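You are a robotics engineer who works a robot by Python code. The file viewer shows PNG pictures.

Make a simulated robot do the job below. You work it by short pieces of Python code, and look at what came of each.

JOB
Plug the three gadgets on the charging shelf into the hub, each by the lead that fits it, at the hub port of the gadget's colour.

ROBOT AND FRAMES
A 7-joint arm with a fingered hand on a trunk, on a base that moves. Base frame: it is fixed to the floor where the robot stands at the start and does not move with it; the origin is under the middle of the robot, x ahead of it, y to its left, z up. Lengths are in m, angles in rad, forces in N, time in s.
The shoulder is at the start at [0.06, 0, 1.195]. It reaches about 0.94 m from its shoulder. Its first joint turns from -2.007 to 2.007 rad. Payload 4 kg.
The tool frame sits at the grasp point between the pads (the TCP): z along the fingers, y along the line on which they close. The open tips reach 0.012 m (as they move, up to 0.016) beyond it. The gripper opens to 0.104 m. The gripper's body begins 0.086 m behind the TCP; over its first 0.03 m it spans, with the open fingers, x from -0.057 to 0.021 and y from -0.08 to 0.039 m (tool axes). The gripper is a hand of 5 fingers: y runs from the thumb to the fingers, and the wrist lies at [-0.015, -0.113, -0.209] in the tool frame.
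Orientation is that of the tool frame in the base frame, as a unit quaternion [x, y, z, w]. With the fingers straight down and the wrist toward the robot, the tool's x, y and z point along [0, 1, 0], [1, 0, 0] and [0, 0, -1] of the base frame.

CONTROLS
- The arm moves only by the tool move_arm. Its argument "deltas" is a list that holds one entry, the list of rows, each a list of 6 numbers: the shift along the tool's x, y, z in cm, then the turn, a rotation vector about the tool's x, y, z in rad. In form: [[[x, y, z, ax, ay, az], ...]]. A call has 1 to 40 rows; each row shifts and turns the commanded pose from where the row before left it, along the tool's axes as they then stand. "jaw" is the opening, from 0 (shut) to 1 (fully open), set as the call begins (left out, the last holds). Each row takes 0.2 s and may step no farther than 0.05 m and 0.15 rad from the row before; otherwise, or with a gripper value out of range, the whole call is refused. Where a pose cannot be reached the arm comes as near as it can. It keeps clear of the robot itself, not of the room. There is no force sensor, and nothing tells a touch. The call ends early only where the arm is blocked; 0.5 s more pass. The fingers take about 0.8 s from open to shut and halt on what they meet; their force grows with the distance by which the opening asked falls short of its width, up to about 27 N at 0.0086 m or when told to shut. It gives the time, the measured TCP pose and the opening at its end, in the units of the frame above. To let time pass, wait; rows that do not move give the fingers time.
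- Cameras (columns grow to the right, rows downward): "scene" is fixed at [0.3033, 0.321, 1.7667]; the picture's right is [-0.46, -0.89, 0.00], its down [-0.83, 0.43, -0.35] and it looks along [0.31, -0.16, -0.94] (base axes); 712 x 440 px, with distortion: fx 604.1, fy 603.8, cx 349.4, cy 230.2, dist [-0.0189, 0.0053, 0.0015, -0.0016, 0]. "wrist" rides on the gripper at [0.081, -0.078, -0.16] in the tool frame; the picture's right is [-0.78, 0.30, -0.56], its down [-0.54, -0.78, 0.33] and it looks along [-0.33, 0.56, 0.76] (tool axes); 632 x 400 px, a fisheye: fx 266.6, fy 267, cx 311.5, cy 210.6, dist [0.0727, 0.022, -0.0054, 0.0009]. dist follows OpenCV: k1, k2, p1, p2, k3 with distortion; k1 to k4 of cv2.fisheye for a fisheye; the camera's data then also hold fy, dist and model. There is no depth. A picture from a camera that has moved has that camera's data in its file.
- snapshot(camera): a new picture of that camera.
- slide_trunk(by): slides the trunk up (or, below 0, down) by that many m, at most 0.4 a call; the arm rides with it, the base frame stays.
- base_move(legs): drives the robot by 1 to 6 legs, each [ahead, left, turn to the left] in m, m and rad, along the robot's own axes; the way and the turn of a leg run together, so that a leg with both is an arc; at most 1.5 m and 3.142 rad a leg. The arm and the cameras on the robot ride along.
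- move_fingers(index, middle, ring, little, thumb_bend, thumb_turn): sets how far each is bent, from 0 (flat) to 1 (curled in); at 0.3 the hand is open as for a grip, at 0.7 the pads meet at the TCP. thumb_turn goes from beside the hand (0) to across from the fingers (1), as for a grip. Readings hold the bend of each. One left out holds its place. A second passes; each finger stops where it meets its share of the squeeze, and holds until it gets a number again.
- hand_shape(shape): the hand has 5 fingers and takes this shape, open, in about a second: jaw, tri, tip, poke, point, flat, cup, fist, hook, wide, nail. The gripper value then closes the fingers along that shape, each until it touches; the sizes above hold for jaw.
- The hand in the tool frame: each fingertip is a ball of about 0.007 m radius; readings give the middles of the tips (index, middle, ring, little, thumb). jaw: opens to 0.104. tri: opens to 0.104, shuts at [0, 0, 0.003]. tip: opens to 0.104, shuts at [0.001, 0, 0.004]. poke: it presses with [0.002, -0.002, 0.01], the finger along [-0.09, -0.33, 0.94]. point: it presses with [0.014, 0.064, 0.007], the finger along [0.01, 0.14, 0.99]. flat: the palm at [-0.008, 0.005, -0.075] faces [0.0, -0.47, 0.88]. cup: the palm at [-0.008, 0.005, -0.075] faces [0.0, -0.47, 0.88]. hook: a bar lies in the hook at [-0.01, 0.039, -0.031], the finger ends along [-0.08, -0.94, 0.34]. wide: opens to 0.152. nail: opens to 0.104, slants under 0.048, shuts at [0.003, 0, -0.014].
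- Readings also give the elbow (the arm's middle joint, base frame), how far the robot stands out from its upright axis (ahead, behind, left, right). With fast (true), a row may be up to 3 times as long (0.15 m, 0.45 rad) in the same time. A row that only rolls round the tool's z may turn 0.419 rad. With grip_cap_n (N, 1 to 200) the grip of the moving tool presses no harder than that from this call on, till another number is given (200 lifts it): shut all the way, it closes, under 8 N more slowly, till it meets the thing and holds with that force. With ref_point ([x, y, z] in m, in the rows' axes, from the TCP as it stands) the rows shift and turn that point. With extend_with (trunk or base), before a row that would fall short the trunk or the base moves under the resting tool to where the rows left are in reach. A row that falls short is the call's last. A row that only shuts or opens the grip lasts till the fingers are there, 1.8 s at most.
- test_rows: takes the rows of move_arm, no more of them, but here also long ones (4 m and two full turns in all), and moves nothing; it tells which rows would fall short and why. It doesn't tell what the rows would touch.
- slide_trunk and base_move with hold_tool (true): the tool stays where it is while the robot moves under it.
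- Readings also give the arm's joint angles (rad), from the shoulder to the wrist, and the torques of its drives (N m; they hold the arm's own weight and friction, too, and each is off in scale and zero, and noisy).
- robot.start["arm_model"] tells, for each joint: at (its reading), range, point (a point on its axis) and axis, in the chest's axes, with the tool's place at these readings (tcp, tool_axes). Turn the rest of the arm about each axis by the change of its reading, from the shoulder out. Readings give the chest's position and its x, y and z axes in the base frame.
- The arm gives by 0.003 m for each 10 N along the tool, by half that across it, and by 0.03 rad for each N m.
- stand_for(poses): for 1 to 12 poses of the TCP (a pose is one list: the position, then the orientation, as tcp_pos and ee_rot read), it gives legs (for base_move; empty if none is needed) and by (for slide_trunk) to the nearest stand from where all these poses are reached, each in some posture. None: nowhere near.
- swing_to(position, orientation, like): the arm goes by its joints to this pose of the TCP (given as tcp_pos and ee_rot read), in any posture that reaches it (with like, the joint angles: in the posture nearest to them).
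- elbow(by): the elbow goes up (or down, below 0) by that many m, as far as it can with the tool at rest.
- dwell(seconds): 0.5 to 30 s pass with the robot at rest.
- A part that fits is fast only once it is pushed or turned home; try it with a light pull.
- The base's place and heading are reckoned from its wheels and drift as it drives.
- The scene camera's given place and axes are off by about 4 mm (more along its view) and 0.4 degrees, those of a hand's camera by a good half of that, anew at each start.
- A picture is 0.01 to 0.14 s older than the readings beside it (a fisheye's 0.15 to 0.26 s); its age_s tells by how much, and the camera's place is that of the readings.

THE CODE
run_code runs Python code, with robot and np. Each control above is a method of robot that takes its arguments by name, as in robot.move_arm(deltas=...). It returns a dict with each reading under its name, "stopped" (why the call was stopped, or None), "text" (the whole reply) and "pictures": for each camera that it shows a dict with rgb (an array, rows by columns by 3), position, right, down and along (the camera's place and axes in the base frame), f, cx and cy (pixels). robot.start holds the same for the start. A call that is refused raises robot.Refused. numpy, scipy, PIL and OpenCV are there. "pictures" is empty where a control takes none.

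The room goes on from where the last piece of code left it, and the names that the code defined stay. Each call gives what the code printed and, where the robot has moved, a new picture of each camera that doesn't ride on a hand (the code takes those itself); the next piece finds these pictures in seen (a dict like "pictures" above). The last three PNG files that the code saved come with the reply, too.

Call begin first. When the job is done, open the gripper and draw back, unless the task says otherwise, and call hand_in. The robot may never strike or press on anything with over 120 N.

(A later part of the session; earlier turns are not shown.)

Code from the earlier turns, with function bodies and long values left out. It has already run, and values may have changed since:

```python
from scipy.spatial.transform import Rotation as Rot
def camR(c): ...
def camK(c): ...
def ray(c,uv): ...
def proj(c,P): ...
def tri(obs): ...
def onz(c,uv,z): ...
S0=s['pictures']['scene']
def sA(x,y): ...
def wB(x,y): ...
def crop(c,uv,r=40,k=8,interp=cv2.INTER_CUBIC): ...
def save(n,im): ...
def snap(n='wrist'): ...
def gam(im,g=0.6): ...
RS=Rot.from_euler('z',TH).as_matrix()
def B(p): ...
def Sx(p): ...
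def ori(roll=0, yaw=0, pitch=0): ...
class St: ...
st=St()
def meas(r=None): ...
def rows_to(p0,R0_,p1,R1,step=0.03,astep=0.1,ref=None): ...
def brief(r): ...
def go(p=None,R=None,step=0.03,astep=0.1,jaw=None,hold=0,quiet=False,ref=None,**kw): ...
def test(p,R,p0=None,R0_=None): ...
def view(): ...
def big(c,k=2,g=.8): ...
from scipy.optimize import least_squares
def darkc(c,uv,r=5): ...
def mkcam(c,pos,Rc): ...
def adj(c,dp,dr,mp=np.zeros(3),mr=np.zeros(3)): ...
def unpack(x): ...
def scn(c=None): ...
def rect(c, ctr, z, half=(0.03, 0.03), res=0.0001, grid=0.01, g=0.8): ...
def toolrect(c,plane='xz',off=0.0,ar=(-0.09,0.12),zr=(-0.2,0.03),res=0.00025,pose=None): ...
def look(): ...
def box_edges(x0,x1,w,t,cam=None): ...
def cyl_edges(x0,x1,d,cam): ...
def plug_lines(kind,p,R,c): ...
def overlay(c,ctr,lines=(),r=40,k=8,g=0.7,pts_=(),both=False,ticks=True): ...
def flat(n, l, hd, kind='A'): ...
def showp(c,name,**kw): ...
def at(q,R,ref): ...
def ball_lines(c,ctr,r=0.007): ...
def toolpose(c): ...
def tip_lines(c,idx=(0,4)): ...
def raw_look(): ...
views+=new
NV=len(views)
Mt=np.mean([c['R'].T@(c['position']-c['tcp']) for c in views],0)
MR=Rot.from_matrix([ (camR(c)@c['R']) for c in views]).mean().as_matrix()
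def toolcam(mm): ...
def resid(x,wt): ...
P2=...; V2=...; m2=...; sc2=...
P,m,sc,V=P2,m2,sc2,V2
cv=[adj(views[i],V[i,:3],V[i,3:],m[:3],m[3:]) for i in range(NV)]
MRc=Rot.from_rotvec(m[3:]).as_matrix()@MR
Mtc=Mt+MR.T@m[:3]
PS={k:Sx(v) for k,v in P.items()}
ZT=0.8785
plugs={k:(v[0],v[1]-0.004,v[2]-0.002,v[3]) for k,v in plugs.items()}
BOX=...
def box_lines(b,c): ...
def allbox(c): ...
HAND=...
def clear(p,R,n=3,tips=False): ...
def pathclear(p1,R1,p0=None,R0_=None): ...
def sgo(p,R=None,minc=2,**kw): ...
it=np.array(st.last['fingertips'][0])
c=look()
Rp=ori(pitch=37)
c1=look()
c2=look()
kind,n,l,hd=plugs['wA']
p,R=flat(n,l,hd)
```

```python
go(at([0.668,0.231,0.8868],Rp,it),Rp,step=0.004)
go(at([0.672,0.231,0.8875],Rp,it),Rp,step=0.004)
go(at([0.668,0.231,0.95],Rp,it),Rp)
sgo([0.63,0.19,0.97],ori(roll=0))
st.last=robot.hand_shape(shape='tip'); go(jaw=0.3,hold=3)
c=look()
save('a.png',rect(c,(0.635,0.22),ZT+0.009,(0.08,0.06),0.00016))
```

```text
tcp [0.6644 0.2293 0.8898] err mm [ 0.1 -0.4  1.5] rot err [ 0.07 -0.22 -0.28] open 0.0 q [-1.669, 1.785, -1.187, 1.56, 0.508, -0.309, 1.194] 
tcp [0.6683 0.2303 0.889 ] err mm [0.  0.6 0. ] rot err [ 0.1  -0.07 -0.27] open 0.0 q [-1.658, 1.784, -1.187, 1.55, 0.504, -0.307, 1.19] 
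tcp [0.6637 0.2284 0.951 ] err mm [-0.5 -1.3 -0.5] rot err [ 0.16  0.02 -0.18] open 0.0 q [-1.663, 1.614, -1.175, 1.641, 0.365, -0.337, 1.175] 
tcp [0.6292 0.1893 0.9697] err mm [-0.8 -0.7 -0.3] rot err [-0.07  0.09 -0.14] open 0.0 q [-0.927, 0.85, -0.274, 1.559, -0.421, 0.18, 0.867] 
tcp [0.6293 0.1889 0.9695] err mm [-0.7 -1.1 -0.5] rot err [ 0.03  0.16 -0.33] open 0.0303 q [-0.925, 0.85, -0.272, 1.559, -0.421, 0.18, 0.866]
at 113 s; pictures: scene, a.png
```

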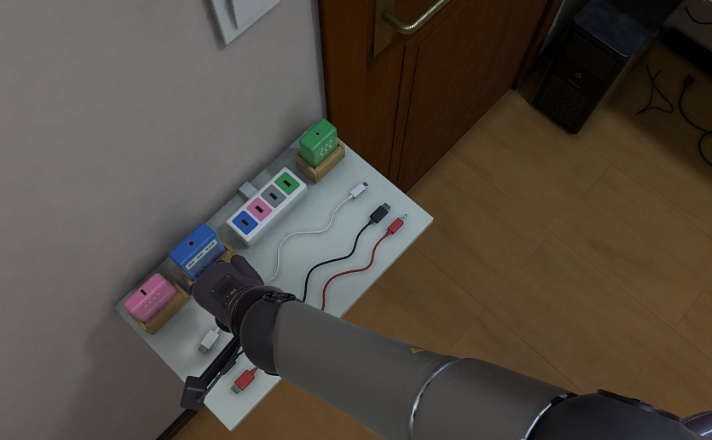

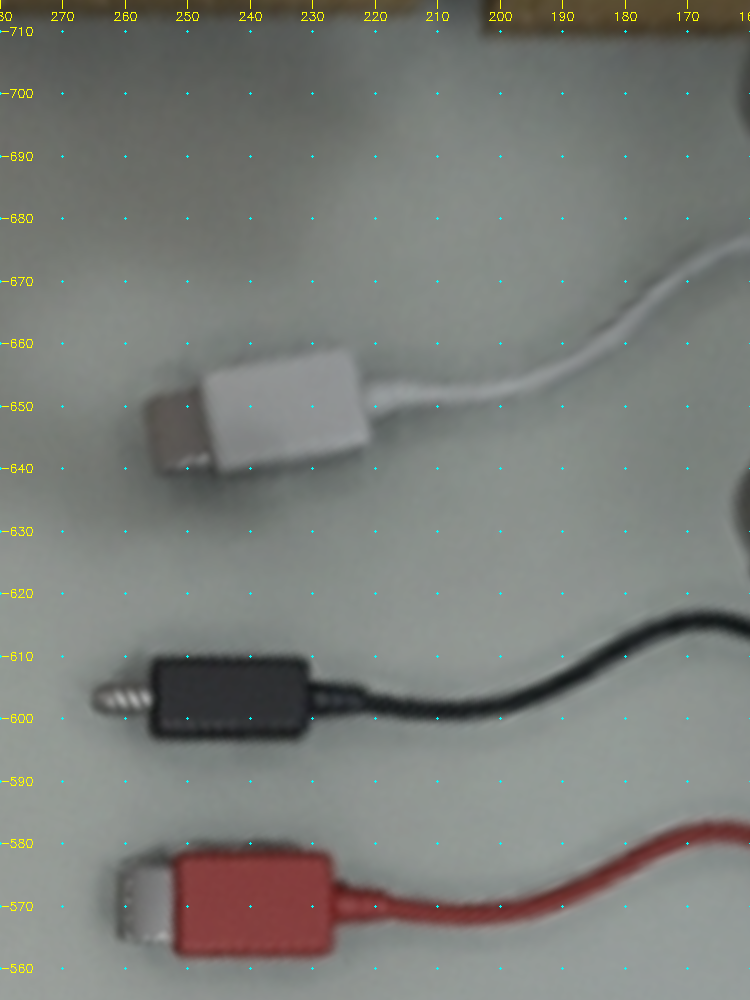

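```python
plugs['wA']=('A',0.6472,0.2463,99)
PIN=np.array([-0.0003,-0.0003,0.0036])
def grasp_pt(name,back=0.0125):
    kind,n,l,hd=plugs[name]; a=np.radians(hd); return np.array([n-back*np.cos(a),l-back*np.sin(a),ZT+0.007])
Rg=ori(roll=33,yaw=9); gp=grasp_pt('wA')
print(clear(at(gp,Rg,PIN),Rg,5)); print(test(at(gp+[0,0,0.04],Rg,PIN),Rg))
sgo(at(gp+[0,0,0.05],Rg,PIN),Rg,jaw=0.26)
sgo(at(gp+[0,0,0.012],Rg,PIN),Rg,step=0.01)
c=look(); p,R=toolpose(c); print([Sx(p+R@t) for t in c['tips'][[0,4]]],gp)
def showg(c,name,r=(50,45),k=8,both=True):
    kind,n,l,hd=plugs[name]; p,R=flat(n,l,hd,kind)
    return overlay(c,(295,258),plug_lines(kind,p,R,c)+tip_lines(c),r=r,k=k,both=both)
save('a.png',showg(c,'wA'))
```

```text
[(9.1, 'idip', 'shelf'), (11.8, 'rpip', 'shelf'), (13.8, 'tip_', 'shelf'), (14.2, 'lpip', 'shelf'), (15.7, 'mpip', 'shelf')]
every row is in reach
fingertips at the last pose, as now bent (base frame): [[0.557, 0.446, 0.925], [0.549, 0.402, 0.963], [0.555, 0.385, 0.961], [0.56, 0.373, 0.961], [0.515, 0.423, 0.926]]
tcp [0.6506 0.2315 0.9392] err mm [ 0.9 -0.8  0.5] rot err [-0.14  0.03 -0.03] open 0.0254 q [-0.099, 1.157, 0.691, 1.473, -0.593, 0.01, 0.517] 
tcp [0.651  0.2319 0.9005] err mm [ 1.3 -0.4 -0.2] rot err [-0.14  0.03 -0.03] open 0.0254 q [-0.117, 1.241, 0.663, 1.438, -0.604, -0.038, 0.492] 
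[array([0.6708, 0.2367, 0.8971]), array([0.6287, 0.2288, 0.8977])] [0.6492 0.234  0.8855]
at 116 s; pictures: scene, a.png
```

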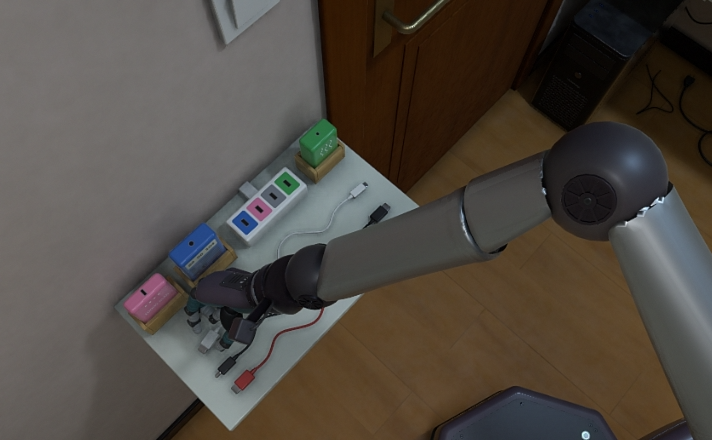

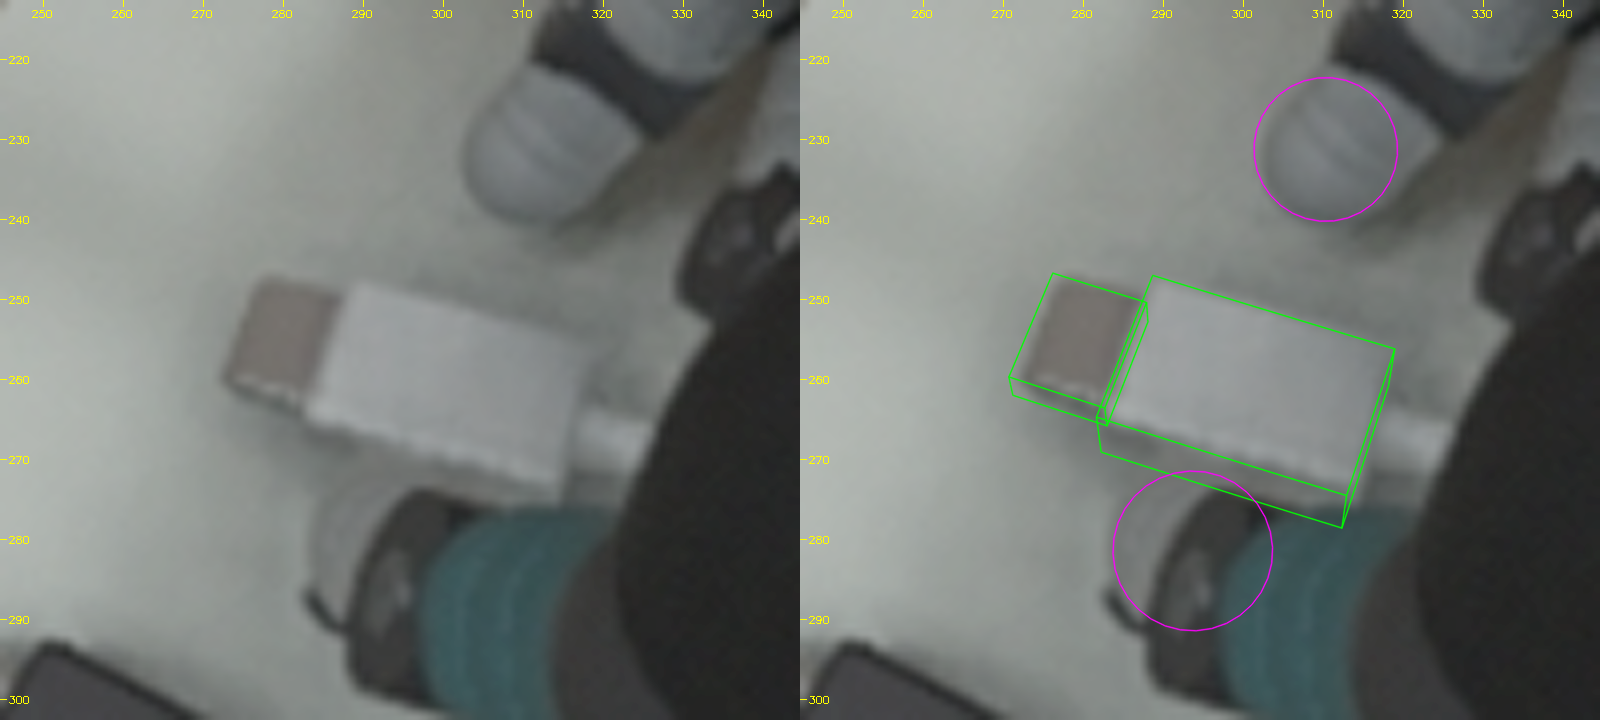

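```python
go(at(gp+[-0.0005,0.0005,0.0],Rg,PIN),Rg,step=0.004)
c1=look(); print(st.last['joint torques']); p,R=toolpose(c1); print([Sx(p+R@t) for t in c1['tips'][[0,4]]])
go(jaw=0.0,hold=6,grip_cap_n=6)
c2=look(); print(st.last['fingertips'],st.last['bend'],st.last['joint torques'])
save('a.png',np.vstack([showg(c1,'wA',k=7),showg(c2,'wA',k=7)]))
```

```text
tcp [0.6512 0.2315 0.8904] err mm [ 1.9 -1.3  1.7] rot err [ 0.04  0.04 -0.1 ] open 0.0256 q [-0.124, 1.262, 0.658, 1.424, -0.606, -0.049, 0.487] 
[-0.65, -16.47, 3.58, -3.24, -0.15, -0.33, -0.23]
[array([0.6683, 0.2364, 0.8877]), array([0.6263, 0.2307, 0.8886])]
tcp [0.6512 0.2315 0.8899] err mm [ 1.9 -1.3  1.2] rot err [-0.06 -0.01 -0.21] open 0.0113 q [-0.124, 1.264, 0.656, 1.424, -0.606, -0.051, 0.487] 
[[0.0013, 0.0114, 0.0043], [-0.0082, -0.0028, -0.058], [-0.0241, -0.0061, -0.0654], [-0.038, -0.0064, -0.0694], [0.0022, -0.0159, 0.0035]] [0.66, 1.0, 1.0, 1.0, 0.65, 1.0] [-0.35, -16.76, 3.03, -3.01, -0.17, -0.32, -0.26]
at 120 s; pictures: scene, a.png
```

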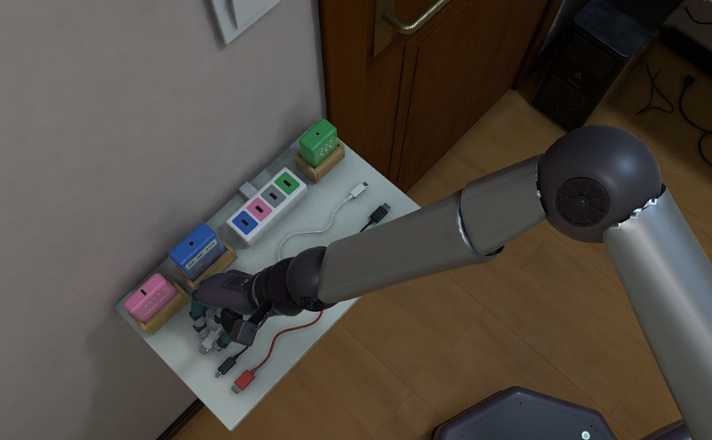

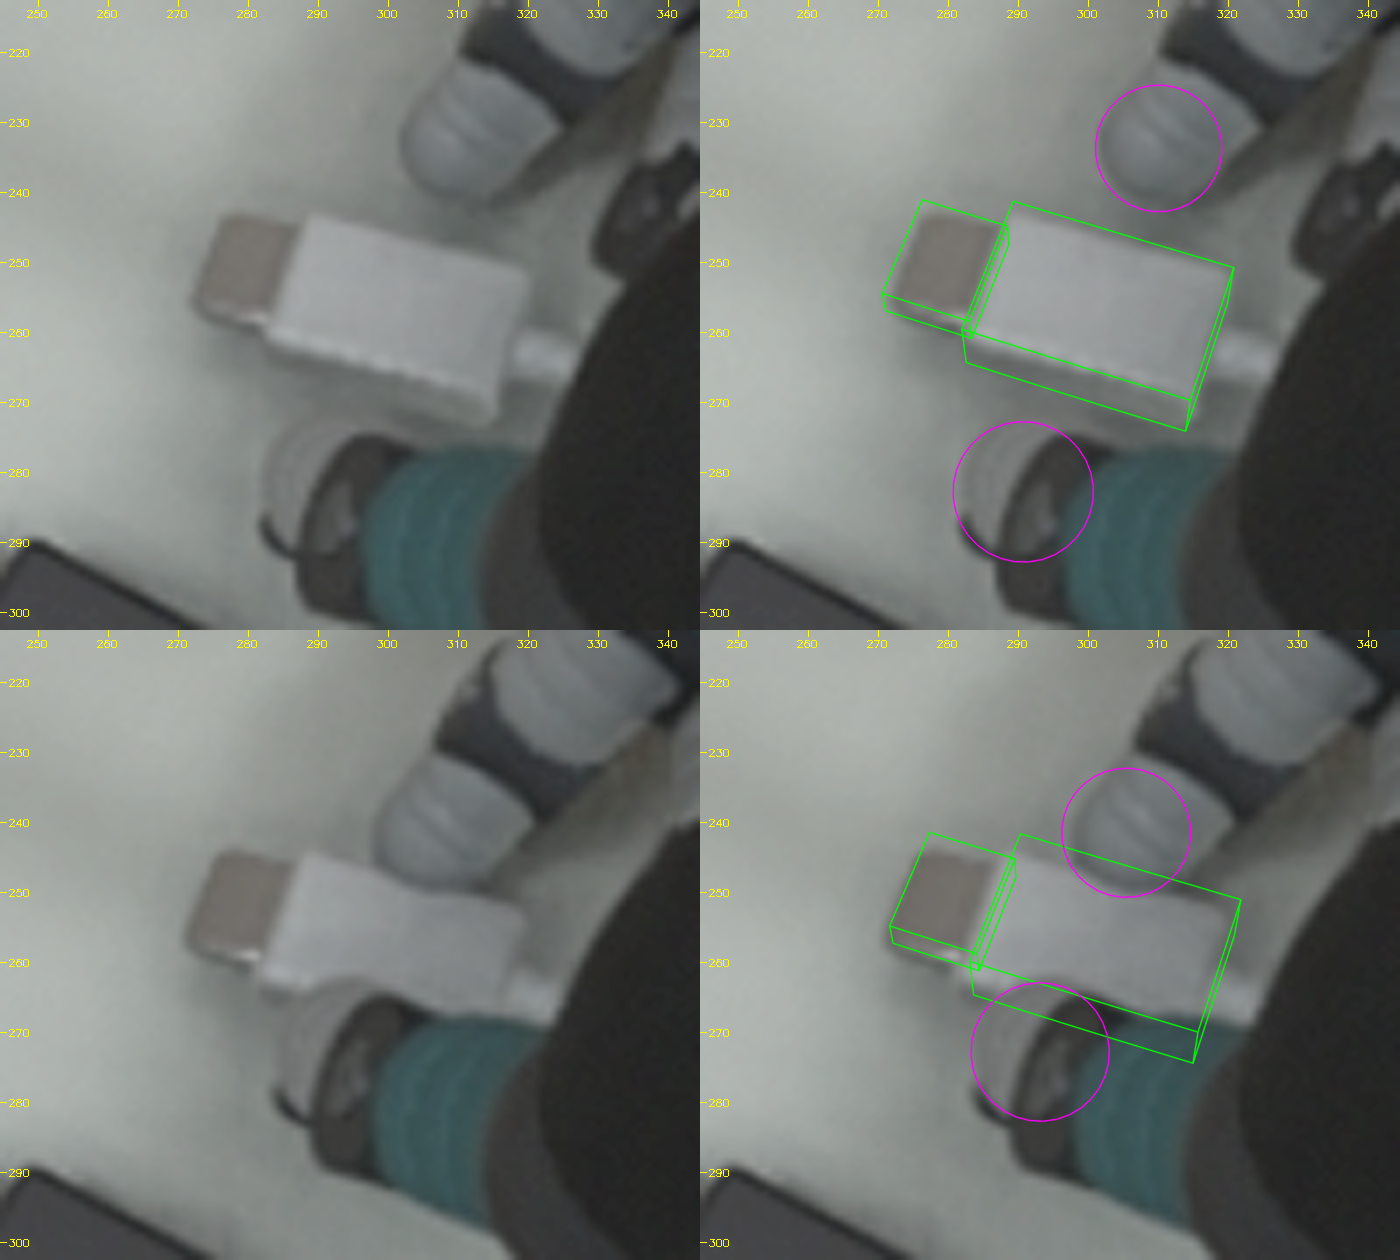

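```python
go(Sx(st.p)+[0,0,0.012],step=0.003)
c3=look(); print(st.last['fingertips'],st.last['bend'],st.last['joint torques'])
save('a.png',showg(c3,'wA',k=7))
```

```text
tcp [0.6498 0.2333 0.9019] err mm [0.5 0.5 1.2] rot err [-0.12  0.23 -0.14] open 0.0106 q [-0.122, 1.241, 0.66, 1.438, -0.599, -0.042, 0.49] 
[[0.0011, 0.0128, 0.0059], [-0.008, -0.0044, -0.0544], [-0.0252, -0.0048, -0.0621], [-0.0357, -0.007, -0.0666], [0.0, -0.0154, 0.0029]] [0.64, 0.98, 0.99, 1.0, 0.65, 1.0] [-0.2, -19.86, 4.78, -3.64, 0.04, -0.84, -0.06]
at 122 s; pictures: scene, a.png
```

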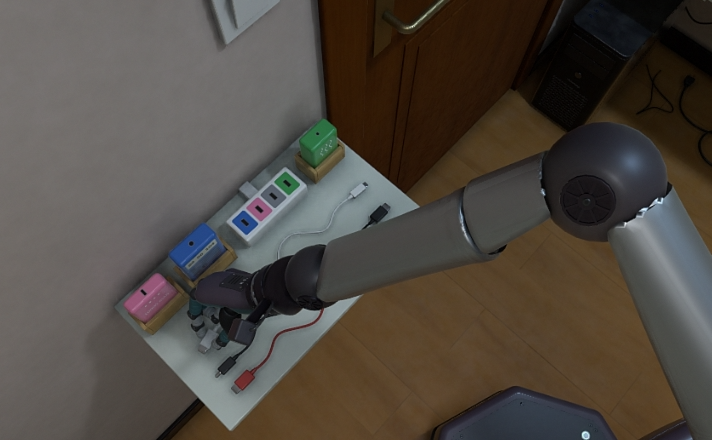

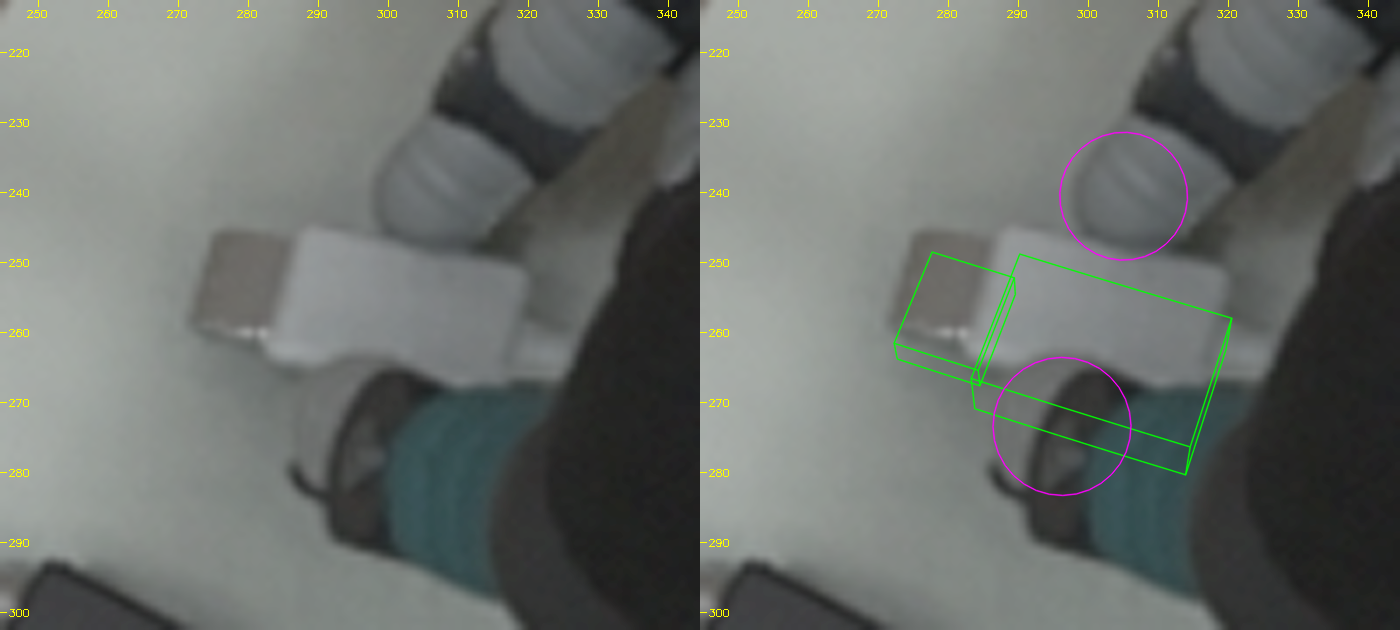

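```python
go(Sx(st.p)+[0,0,-0.006],step=0.003)
ims=[]
for f in (12,20):
    go(jaw=0.0,hold=5,grip_cap_n=f)
    c3=look(); print(st.last['fingertips'],st.last['bend']); ims.append(showg(c3,'wA',k=7))
save('a.png',np.vstack(ims))
```

```text
tcp [0.6497 0.232  0.8933] err mm [ 0.5 -0.8 -1.4] rot err [-0.12  0.23 -0.14] open 0.0114 q [-0.122, 1.255, 0.656, 1.431, -0.6, -0.047, 0.485] 
tcp [0.6498 0.232  0.8934] err mm [ 0.6 -0.8 -1.3] rot err [-0.12  0.23 -0.14] open 0.011 q [-0.122, 1.255, 0.656, 1.431, -0.6, -0.047, 0.485] 
[[0.0012, 0.0128, 0.0044], [-0.0084, -0.0029, -0.0565], [-0.0247, -0.005, -0.0643], [-0.037, -0.0052, -0.0691], [0.0008, -0.0151, 0.0027]] [0.65, 1.0, 1.0, 1.0, 0.65, 1.0]
tcp [0.6513 0.2332 0.896 ] err mm [2.1 0.4 1.3] rot err [ 0.04  0.04 -0.1 ] open 0.0087 q [-0.122, 1.253, 0.66, 1.429, -0.602, -0.045, 0.485] 
[[0.0023, 0.0069, 0.0019], [-0.008, -0.002, -0.058], [-0.0255, -0.0046, -0.0647], [-0.0372, -0.0055, -0.0699], [0.002, -0.0097, 0.0018]] [0.71, 1.0, 1.0, 1.0, 0.67, 1.0]
at 127 s; pictures: scene, a.png
```

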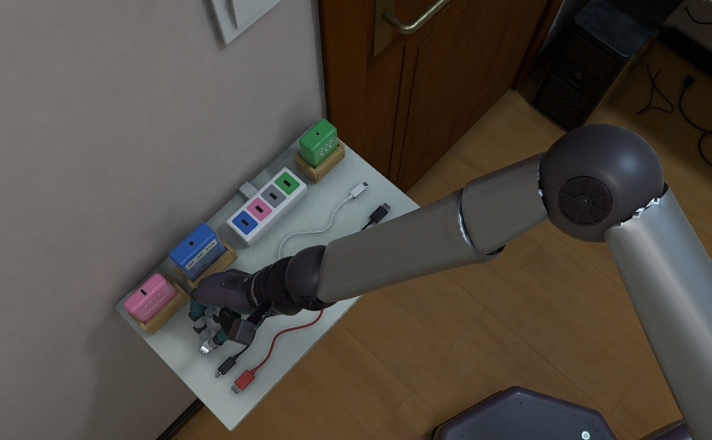

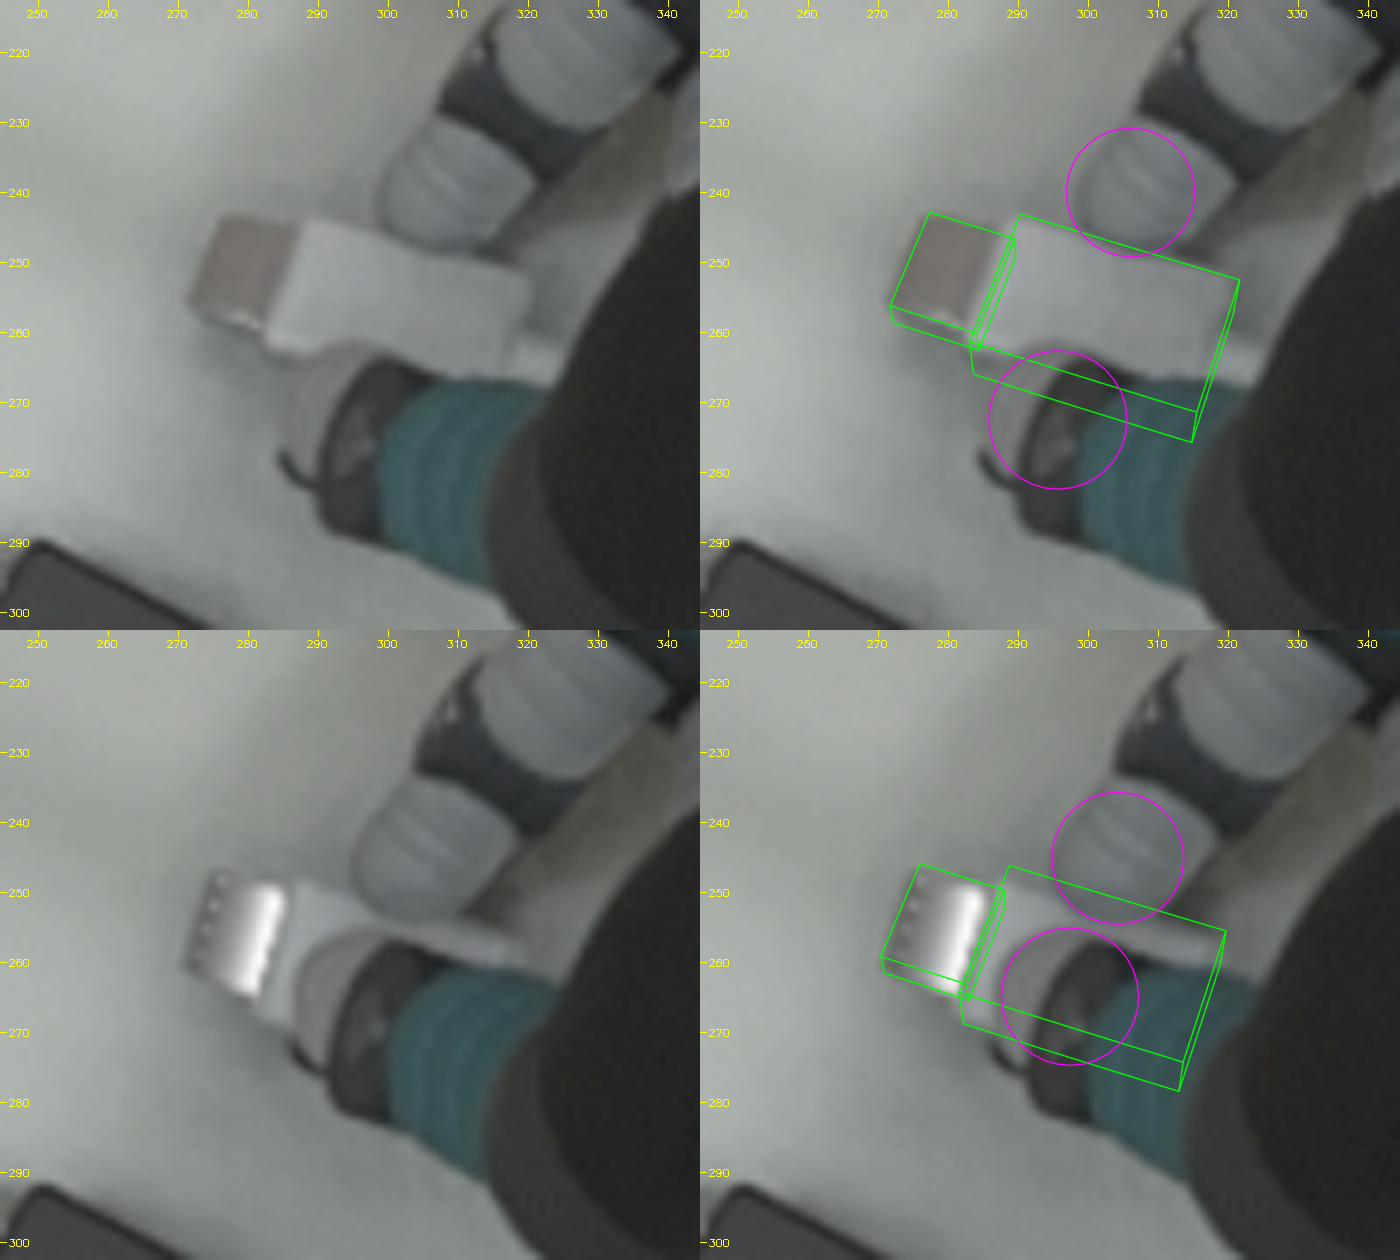

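```python
go(Sx(st.p)+[0,0,0.002],step=0.003)
go(jaw=0.26,hold=5,grip_cap_n=6)
go(Sx(st.p)+[0,0,0.04],step=0.01)
st.last=robot.hand_shape(shape='nail')
ims=[]
for j in (0.26,0.15,0.05):
    go(jaw=j,hold=5); c=look(); print(st.last['fingertips'],st.last['bend']); ims.append(overlay(c,(315,255),tip_lines(c),r=(40,50),k=6,g=0.5))
save('a.png',np.hstack(ims))
go(jaw=0.26,hold=3)
sgo([0.63,0.19,0.96],ori(roll=0)); c=look()
save('b.png',rect(c,(0.635,0.23),ZT+0.009,(0.04,0.04),0.0001))
```

```text
tcp [0.6512 0.233  0.8964] err mm [ 1.9  0.2 -0.3] rot err [-0.14  0.03 -0.03] open 0.0073 q [-0.122, 1.25, 0.658, 1.431, -0.6, -0.044, 0.487] 
tcp [0.65   0.2324 0.8962] err mm [ 0.8 -0.4 -0.5] rot err [-0.14  0.03 -0.03] open 0.0267 q [-0.122, 1.248, 0.656, 1.435, -0.599, -0.045, 0.487] 
tcp [0.6496 0.2328 0.9364] err mm [ 0.4  0.  -0.3] rot err [-0.14  0.03 -0.03] open 0.0267 q [-0.103, 1.162, 0.688, 1.471, -0.574, 0.005, 0.499] 
tcp [0.6498 0.2327 0.9366] err mm [ 0.5 -0.2 -0.1] rot err [-0.14  0.03 -0.03] open 0.028 q [-0.103, 1.162, 0.688, 1.471, -0.574, 0.005, 0.499] 
[[0.0018, 0.0211, -0.0135], [-0.0091, -0.004, -0.0463], [-0.0244, -0.0076, -0.0554], [-0.0372, -0.0092, -0.0621], [0.0026, -0.022, -0.0154]] [0.71, 0.93, 0.95, 0.97, 0.5, 1.0]
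tcp [0.6498 0.2327 0.9366] err mm [ 0.5 -0.2 -0.1] rot err [-0.14  0.03 -0.03] open 0.016 q [-0.103, 1.162, 0.688, 1.471, -0.574, 0.005, 0.499] 
[[0.0026, 0.0147, -0.0141], [-0.0091, -0.004, -0.0463], [-0.0244, -0.0076, -0.0554], [-0.0372, -0.0092, -0.0621], [0.0029, -0.0163, -0.0159]] [0.73, 0.93, 0.95, 0.97, 0.5, 1.0]
tcp [0.6498 0.2327 0.9366] err mm [ 0.5 -0.2 -0.1] rot err [-0.14  0.03 -0.03] open 0.005 q [-0.103, 1.162, 0.688, 1.471, -0.574, 0.005, 0.499] 
[[0.0042, 0.0099, -0.0132], [-0.0078, -0.0039, -0.0464], [-0.0244, -0.0076, -0.0554], [-0.0351, -0.0083, -0.0625], [0.0027, -0.0101, -0.0149]] [0.74, 0.93, 0.95, 0.96, 0.5, 1.0]
tcp [0.6498 0.2327 0.9366] err mm [ 0.5 -0.2 -0.1] rot err [-0.14  0.03 -0.03] open 0.0278 q [-0.103, 1.162, 0.688, 1.471, -0.574, 0.005, 0.499] 
tcp [0.6308 0.192  0.961 ] err mm [0.8 2.  1. ] rot err [-0.03 -0.16 -0.14] open 0.0278 q [-0.955, 0.876, -0.312, 1.559, -0.339, 0.154, 0.81]
at 144 s; pictures: scene, a.png, b.png
```

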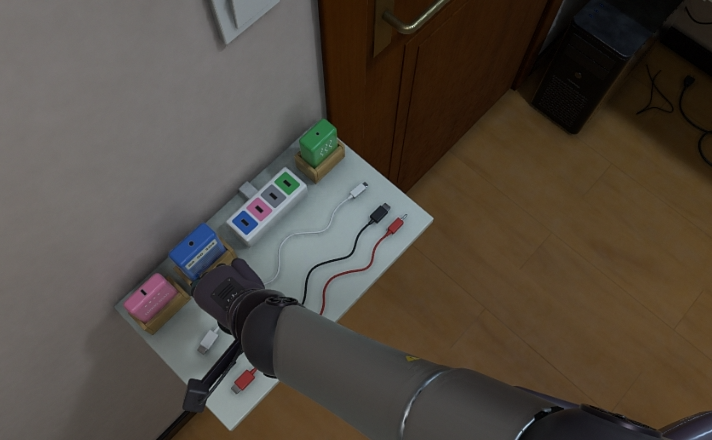

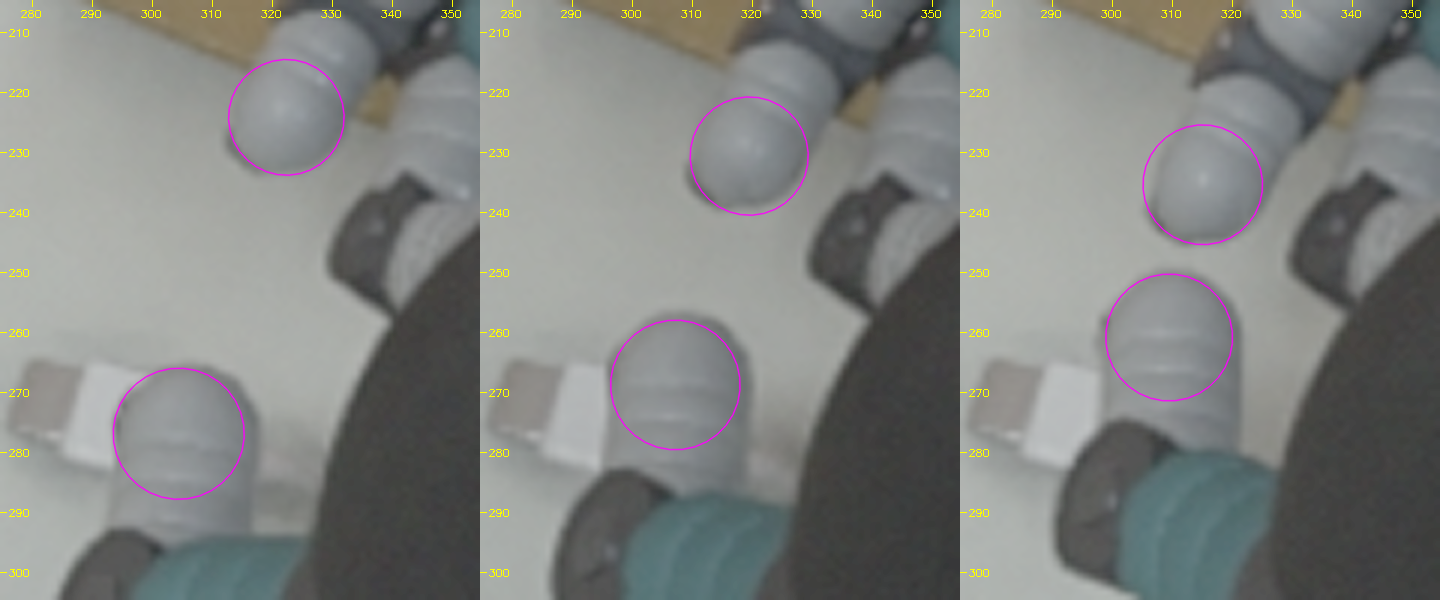

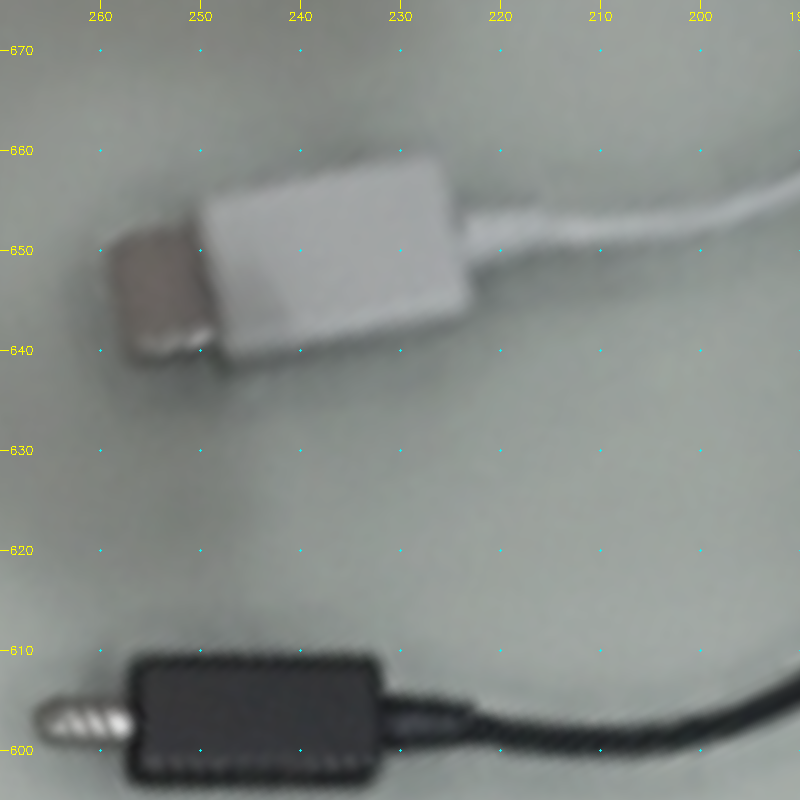

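```python
for i in range(8,13):
    pb,Rb=toolpose(cv[i]); cr=adj(views[i],np.zeros(3),np.zeros(3),m[:3],m[3:]); pc,Rc=toolpose(cr)
    f=lambda p,R:(np.round(Sx(p-pb)*1000,1),np.round(np.degrees(Rot.from_matrix(RS.T@R@Rb.T@RS).as_rotvec()),2))
    print(i,'cmd',*f(*views[i]['cmd']),'tcp',*f(views[i]['tcp'],views[i]['R']),'cam',*f(pc,Rc))
def from_tool(c,p,R): return mkcam(c,p+R@Mtc,MRc@R.T)
def look(wait=0.5,wc=0.4,n=1):
    if wait: robot.dwell(seconds=wait)
    ims=[]
    for _ in range(n):
        c=dict(robot.snapshot(camera='wrist')['pictures']['wrist']); ims.append(c['rgb'])
    c['rgb']=np.mean(ims,0).round().astype(np.uint8)
    c['tcp'],c['R']=meas(); c['tips']=np.array(st.last['fingertips']); c['cmd']=(st.p.copy(),st.R.copy())
    c=adj(c,np.zeros(3),np.zeros(3),m[:3],m[3:]); pc,Rc=toolpose(c); w=[wc,(1-wc)*0.6,(1-wc)*0.4]
    p=w[0]*st.p+w[1]*c['tcp']+w[2]*pc; R=Rot.from_matrix([st.R,c['R'],Rc]).mean(w).as_matrix()
    return from_tool(c,p,R)
def pnp(c,keys,rad=None,verbose=True,sp=0.0007,sr=0.0015):
    ob={}
    for k in keys:
        W=B(PS[k]); d=np.linalg.norm(W-c['position']); r_=rad or int(np.clip(round((0.0085 if k[0]=='h' else 0.0065 if k=='pport' else 0.005)*267/d)+1,4,14))
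        ob[k]=darkc(c,proj(c,W),r_)
    p0,R0_=toolpose(c)
    def mk(x): return from_tool(c,p0+x[:3],Rot.from_rotvec(x[3:]).as_matrix()@R0_)
    def f(x):
        cc=mk(x); return np.concatenate([(proj(cc,B(PS[k]))-uv)/0.25 for k,uv in ob.items()]+[x[:3]/sp,x[3:]/sr])
    s_=least_squares(f,np.zeros(6),x_scale=0.001); cc=mk(s_.x)
    if verbose: print('pnp shift mm',np.round(Sx(s_.x[:3])*1000,2),'rot',np.round(np.degrees(Sx(s_.x[3:])),2),'res',{k:np.round(proj(cc,B(PS[k]))-uv,1).tolist() for k,uv in ob.items()})
    return cc
st.last=robot.hand_shape(shape='tip'); go(jaw=0.26,hold=3)
sgo([0.66,0.17,1.03],ori(roll=0)); c=look(n=2); c=pnp(c,['pport','bport'])
plugs['wA']=('A',0.647,0.247,100)
save('a.png',np.hstack([showp(c,k,r=28,k=9) for k in ['wA','kB','rA']]))
```

```text
8 cmd [1.5 0.8 1.1] [ 0.07 -0.05 -0.15] tcp [ 0.7  1.1 -0.3] [0.15 0.09 0.13] cam [-0.5  0.7 -0.4] [0.07 0.06 0.03]
9 cmd [ 0.5  0.1 -0.2] [ 0.19  0.15 -0.32] tcp [-1.4 -0.8  0.9] [ 0.15 -0.11 -0.37] cam [-0.2 -0.2 -0.4] [ 0.21 -0.03 -0.41]
10 cmd [ 1.4  0.1 -0.2] [-0.1   0.01  0.19] tcp [ 1.   0.1 -0.9] [-0.08  0.18  0.19] cam [-0.9 -0.4 -0.2] [-0.14  0.13  0.06]
11 cmd [0.1 0.4 0.7] [ 0.2  -0.08  0.  ] tcp [ 0.8 -0.3 -0.1] [ 0.01  0.   -0.15] cam [-0.4 -0.7 -0.5] [ 0.06  0.02 -0.22]
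12 cmd [ 0.7 -0.1  0.5] [-0.01 -0.21  0.07] tcp [ 1.5 -1.  -0.6] [ 0.12 -0.16  0.06] cam [ 0.1 -0.5  0.3] [-0.07  0.05  0.16]
tcp [0.6308 0.192  0.9608] err mm [0.8 2.  0.8] rot err [-0.03 -0.16 -0.14] open 0.0261 q [-0.955, 0.878, -0.312, 1.559, -0.339, 0.154, 0.81] 
tcp [0.6593 0.1699 1.0304] err mm [-0.7 -0.1  0.4] rot err [-0.03 -0.16 -0.14] open 0.0268 q [-0.764, 0.761, -0.127, 1.475, -0.422, 0.325, 0.73] 
pnp shift mm [-0.31 -0.52 -0.51] rot [ 0.02  0.01 -0.05] res {'pport': [0.2, -0.1], 'bport': [-0.2, 0.2]}
at 149 s; pictures: scene, a.png
```

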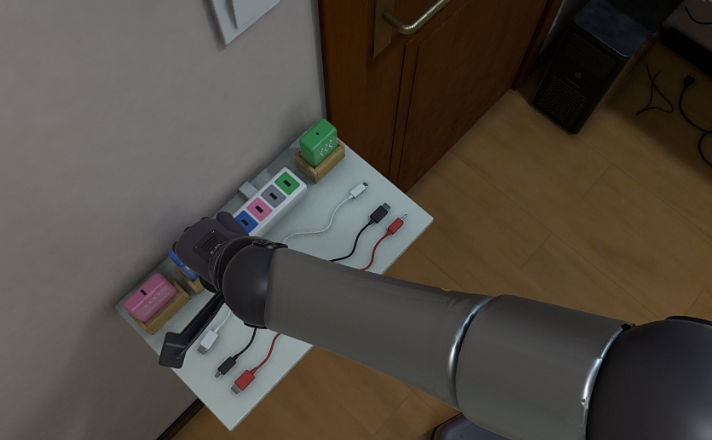

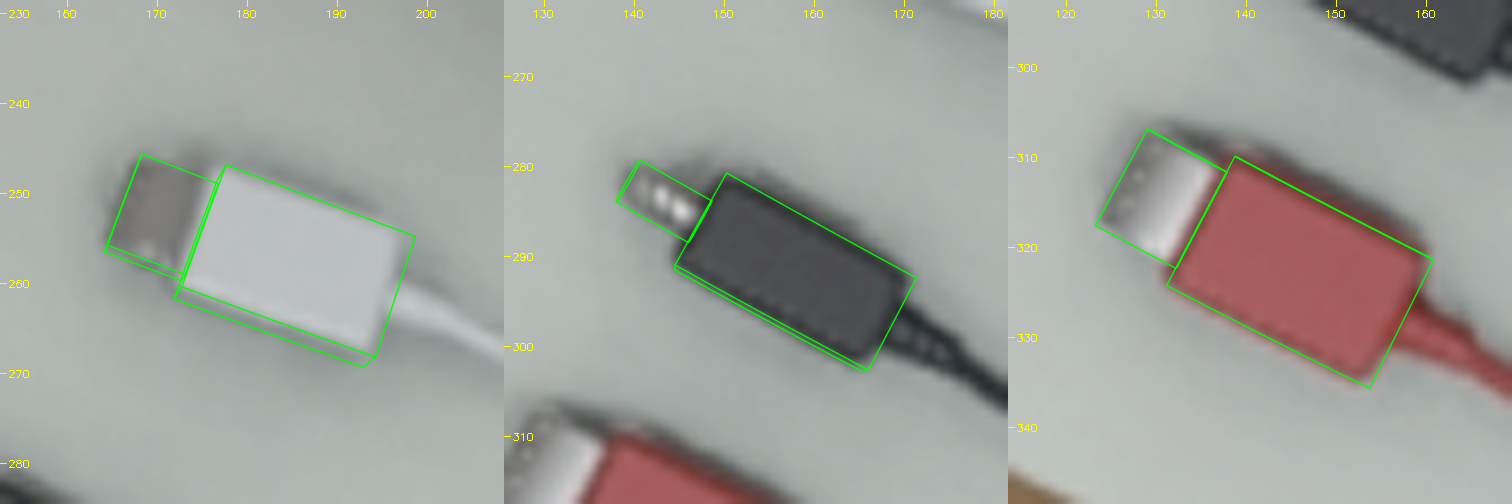

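```python
plugs['wA']=('A',0.647,0.2478,100.5); plugs['kB']=('B',0.6028,0.2557,90); plugs['rA']=('A',0.5695,0.2518,90)
Rg=ori(roll=25,yaw=10.5); gp=grasp_pt('wA')+[0,0,0.0005]
sgo(at(gp+[0,0,0.05],Rg,PIN),Rg)
sgo(at(gp+[0,0,0.012],Rg,PIN),Rg,step=0.015)
go(at(gp,Rg,PIN),Rg,step=0.004)
go(jaw=0.0,hold=6,grip_cap_n=5)
c1=look(); print(st.last['fingertips'])
go(at(gp+[0,0,0.016],Rg,PIN),Rg,step=0.004)
Rg2=ori(roll=25,yaw=0); gk=grasp_pt('kB')+[0,0,0.0005]
go(at(gk+[0,0,0.016],Rg2,PIN),Rg2,step=0.008)
c2=look(); print(st.last['fingertips'])
save('a.png',np.vstack([showg(c1,'wA',k=7),showg(c2,'kB',k=7)]))
```

```text
tcp [0.6495 0.2342 0.9396] err mm [-0.3 -0.1  0.2] rot err [-0.31  0.34 -0.09] open 0.0268 q [-0.258, 1.063, 0.511, 1.463, -0.408, 0.031, 0.412] 
tcp [0.6501 0.2333 0.9018] err mm [ 0.3 -1.   0.4] rot err [-0.06  0.26 -0.18] open 0.0268 q [-0.276, 1.143, 0.485, 1.433, -0.415, -0.023, 0.396] 
tcp [0.6503 0.2339 0.8928] err mm [ 0.5 -0.4  3.4] rot err [-0.14  0.18 -0.19] open 0.0267 q [-0.279, 1.168, 0.482, 1.419, -0.417, -0.031, 0.391] 
tcp [0.6502 0.2342 0.8932] err mm [ 0.4 -0.1  3.8] rot err [-0.22  0.45 -0.23] open 0.0062 q [-0.278, 1.169, 0.487, 1.414, -0.419, -0.023, 0.391] 
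[[0.0014, 0.0103, 0.004], [-0.0074, -0.0031, -0.0553], [-0.0254, -0.0066, -0.0634], [-0.0362, -0.0072, -0.0695], [0.0006, -0.0175, 0.0039]]
tcp [0.6497 0.2338 0.9048] err mm [-0.1 -0.5 -0.6] rot err [ 0.03  0.15 -0.1 ] open 0.0067 q [-0.269, 1.14, 0.494, 1.435, -0.414, -0.019, 0.391] 
tcp [0.6037 0.2405 0.9057] err mm [ 0.6 -1.4  0.3] rot err [ 0.02  0.11 -0.17] open 0.0 q [-0.553, 0.988, 0.178, 1.658, -0.108, -0.244, 0.524] 
[[0.0034, 0.0032, 0.0033], [-0.0084, -0.0038, -0.0514], [-0.0246, -0.007, -0.0598], [-0.0364, -0.0072, -0.0645], [0.0, -0.0073, 0.0026]]
at 159 s; pictures: scene, a.png
```

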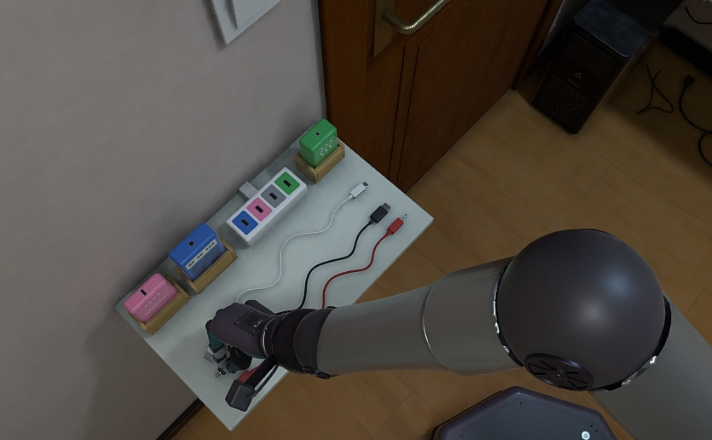

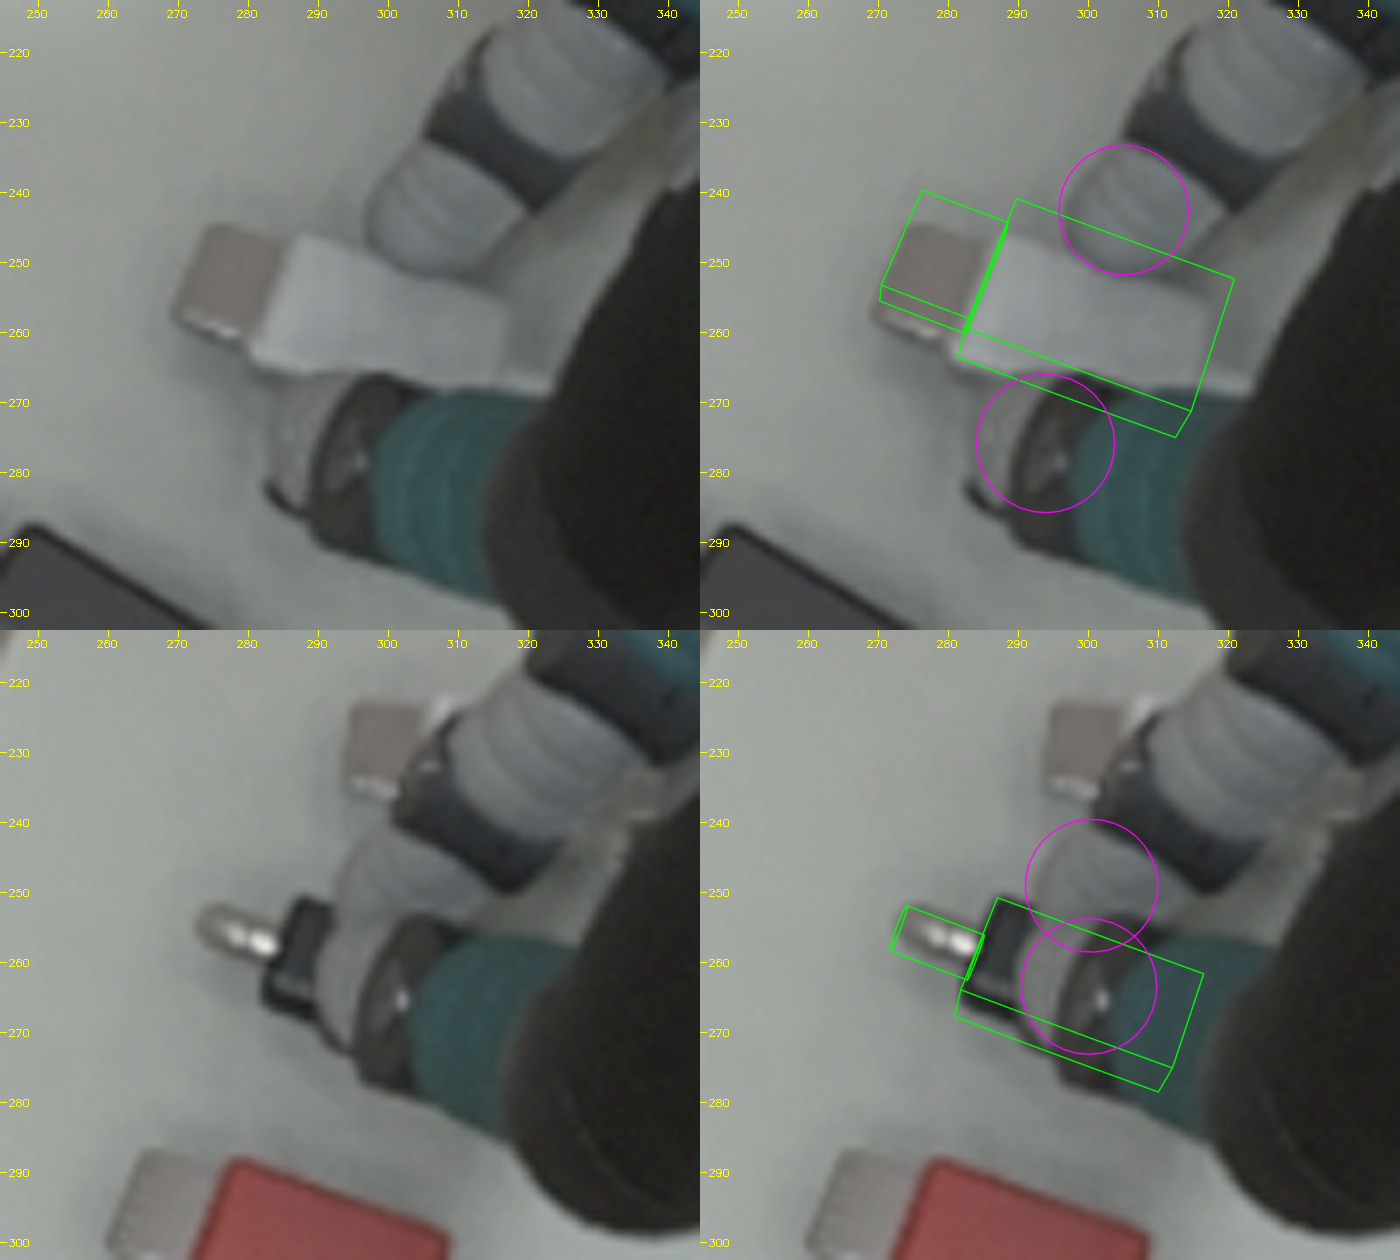

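```python
sgo([0.62,0.22,0.96],ori(roll=10))
sgo([0.66,0.17,1.03],ori(roll=0))
st.last=robot.hand_shape(shape='nail'); go(jaw=0.25,hold=3)
c=look(n=2); c=pnp(c,['pport','bport'])
save('a.png',rect(c,(0.625,0.21),ZT+0.009,(0.07,0.07),0.00014))
```

```text
tcp [0.6221 0.2186 0.9596] err mm [ 2.1 -1.4 -0.4] rot err [ 0.13  0.03 -0.15] open 0.0 q [-0.857, 0.853, -0.18, 1.602, 0.012, 0.037, 0.497] 
tcp [0.6605 0.1694 1.0292] err mm [ 0.5 -0.6 -0.8] rot err [-0.07  0.09 -0.08] open 0.0 q [-0.876, 0.78, -0.304, 1.471, -0.059, 0.302, 0.442] 
tcp [0.6605 0.1697 1.0292] err mm [ 0.5 -0.3 -0.8] rot err [-0.07  0.09 -0.08] open 0.026 q [-0.878, 0.782, -0.305, 1.473, -0.059, 0.302, 0.442] 
pnp shift mm [ 0.11 -0.6  -0.31] rot [ 0.03 -0.   -0.06] res {'pport': [0.3, -0.2], 'bport': [-0.3, 0.2]}
at 165 s; pictures: scene, a.png
```

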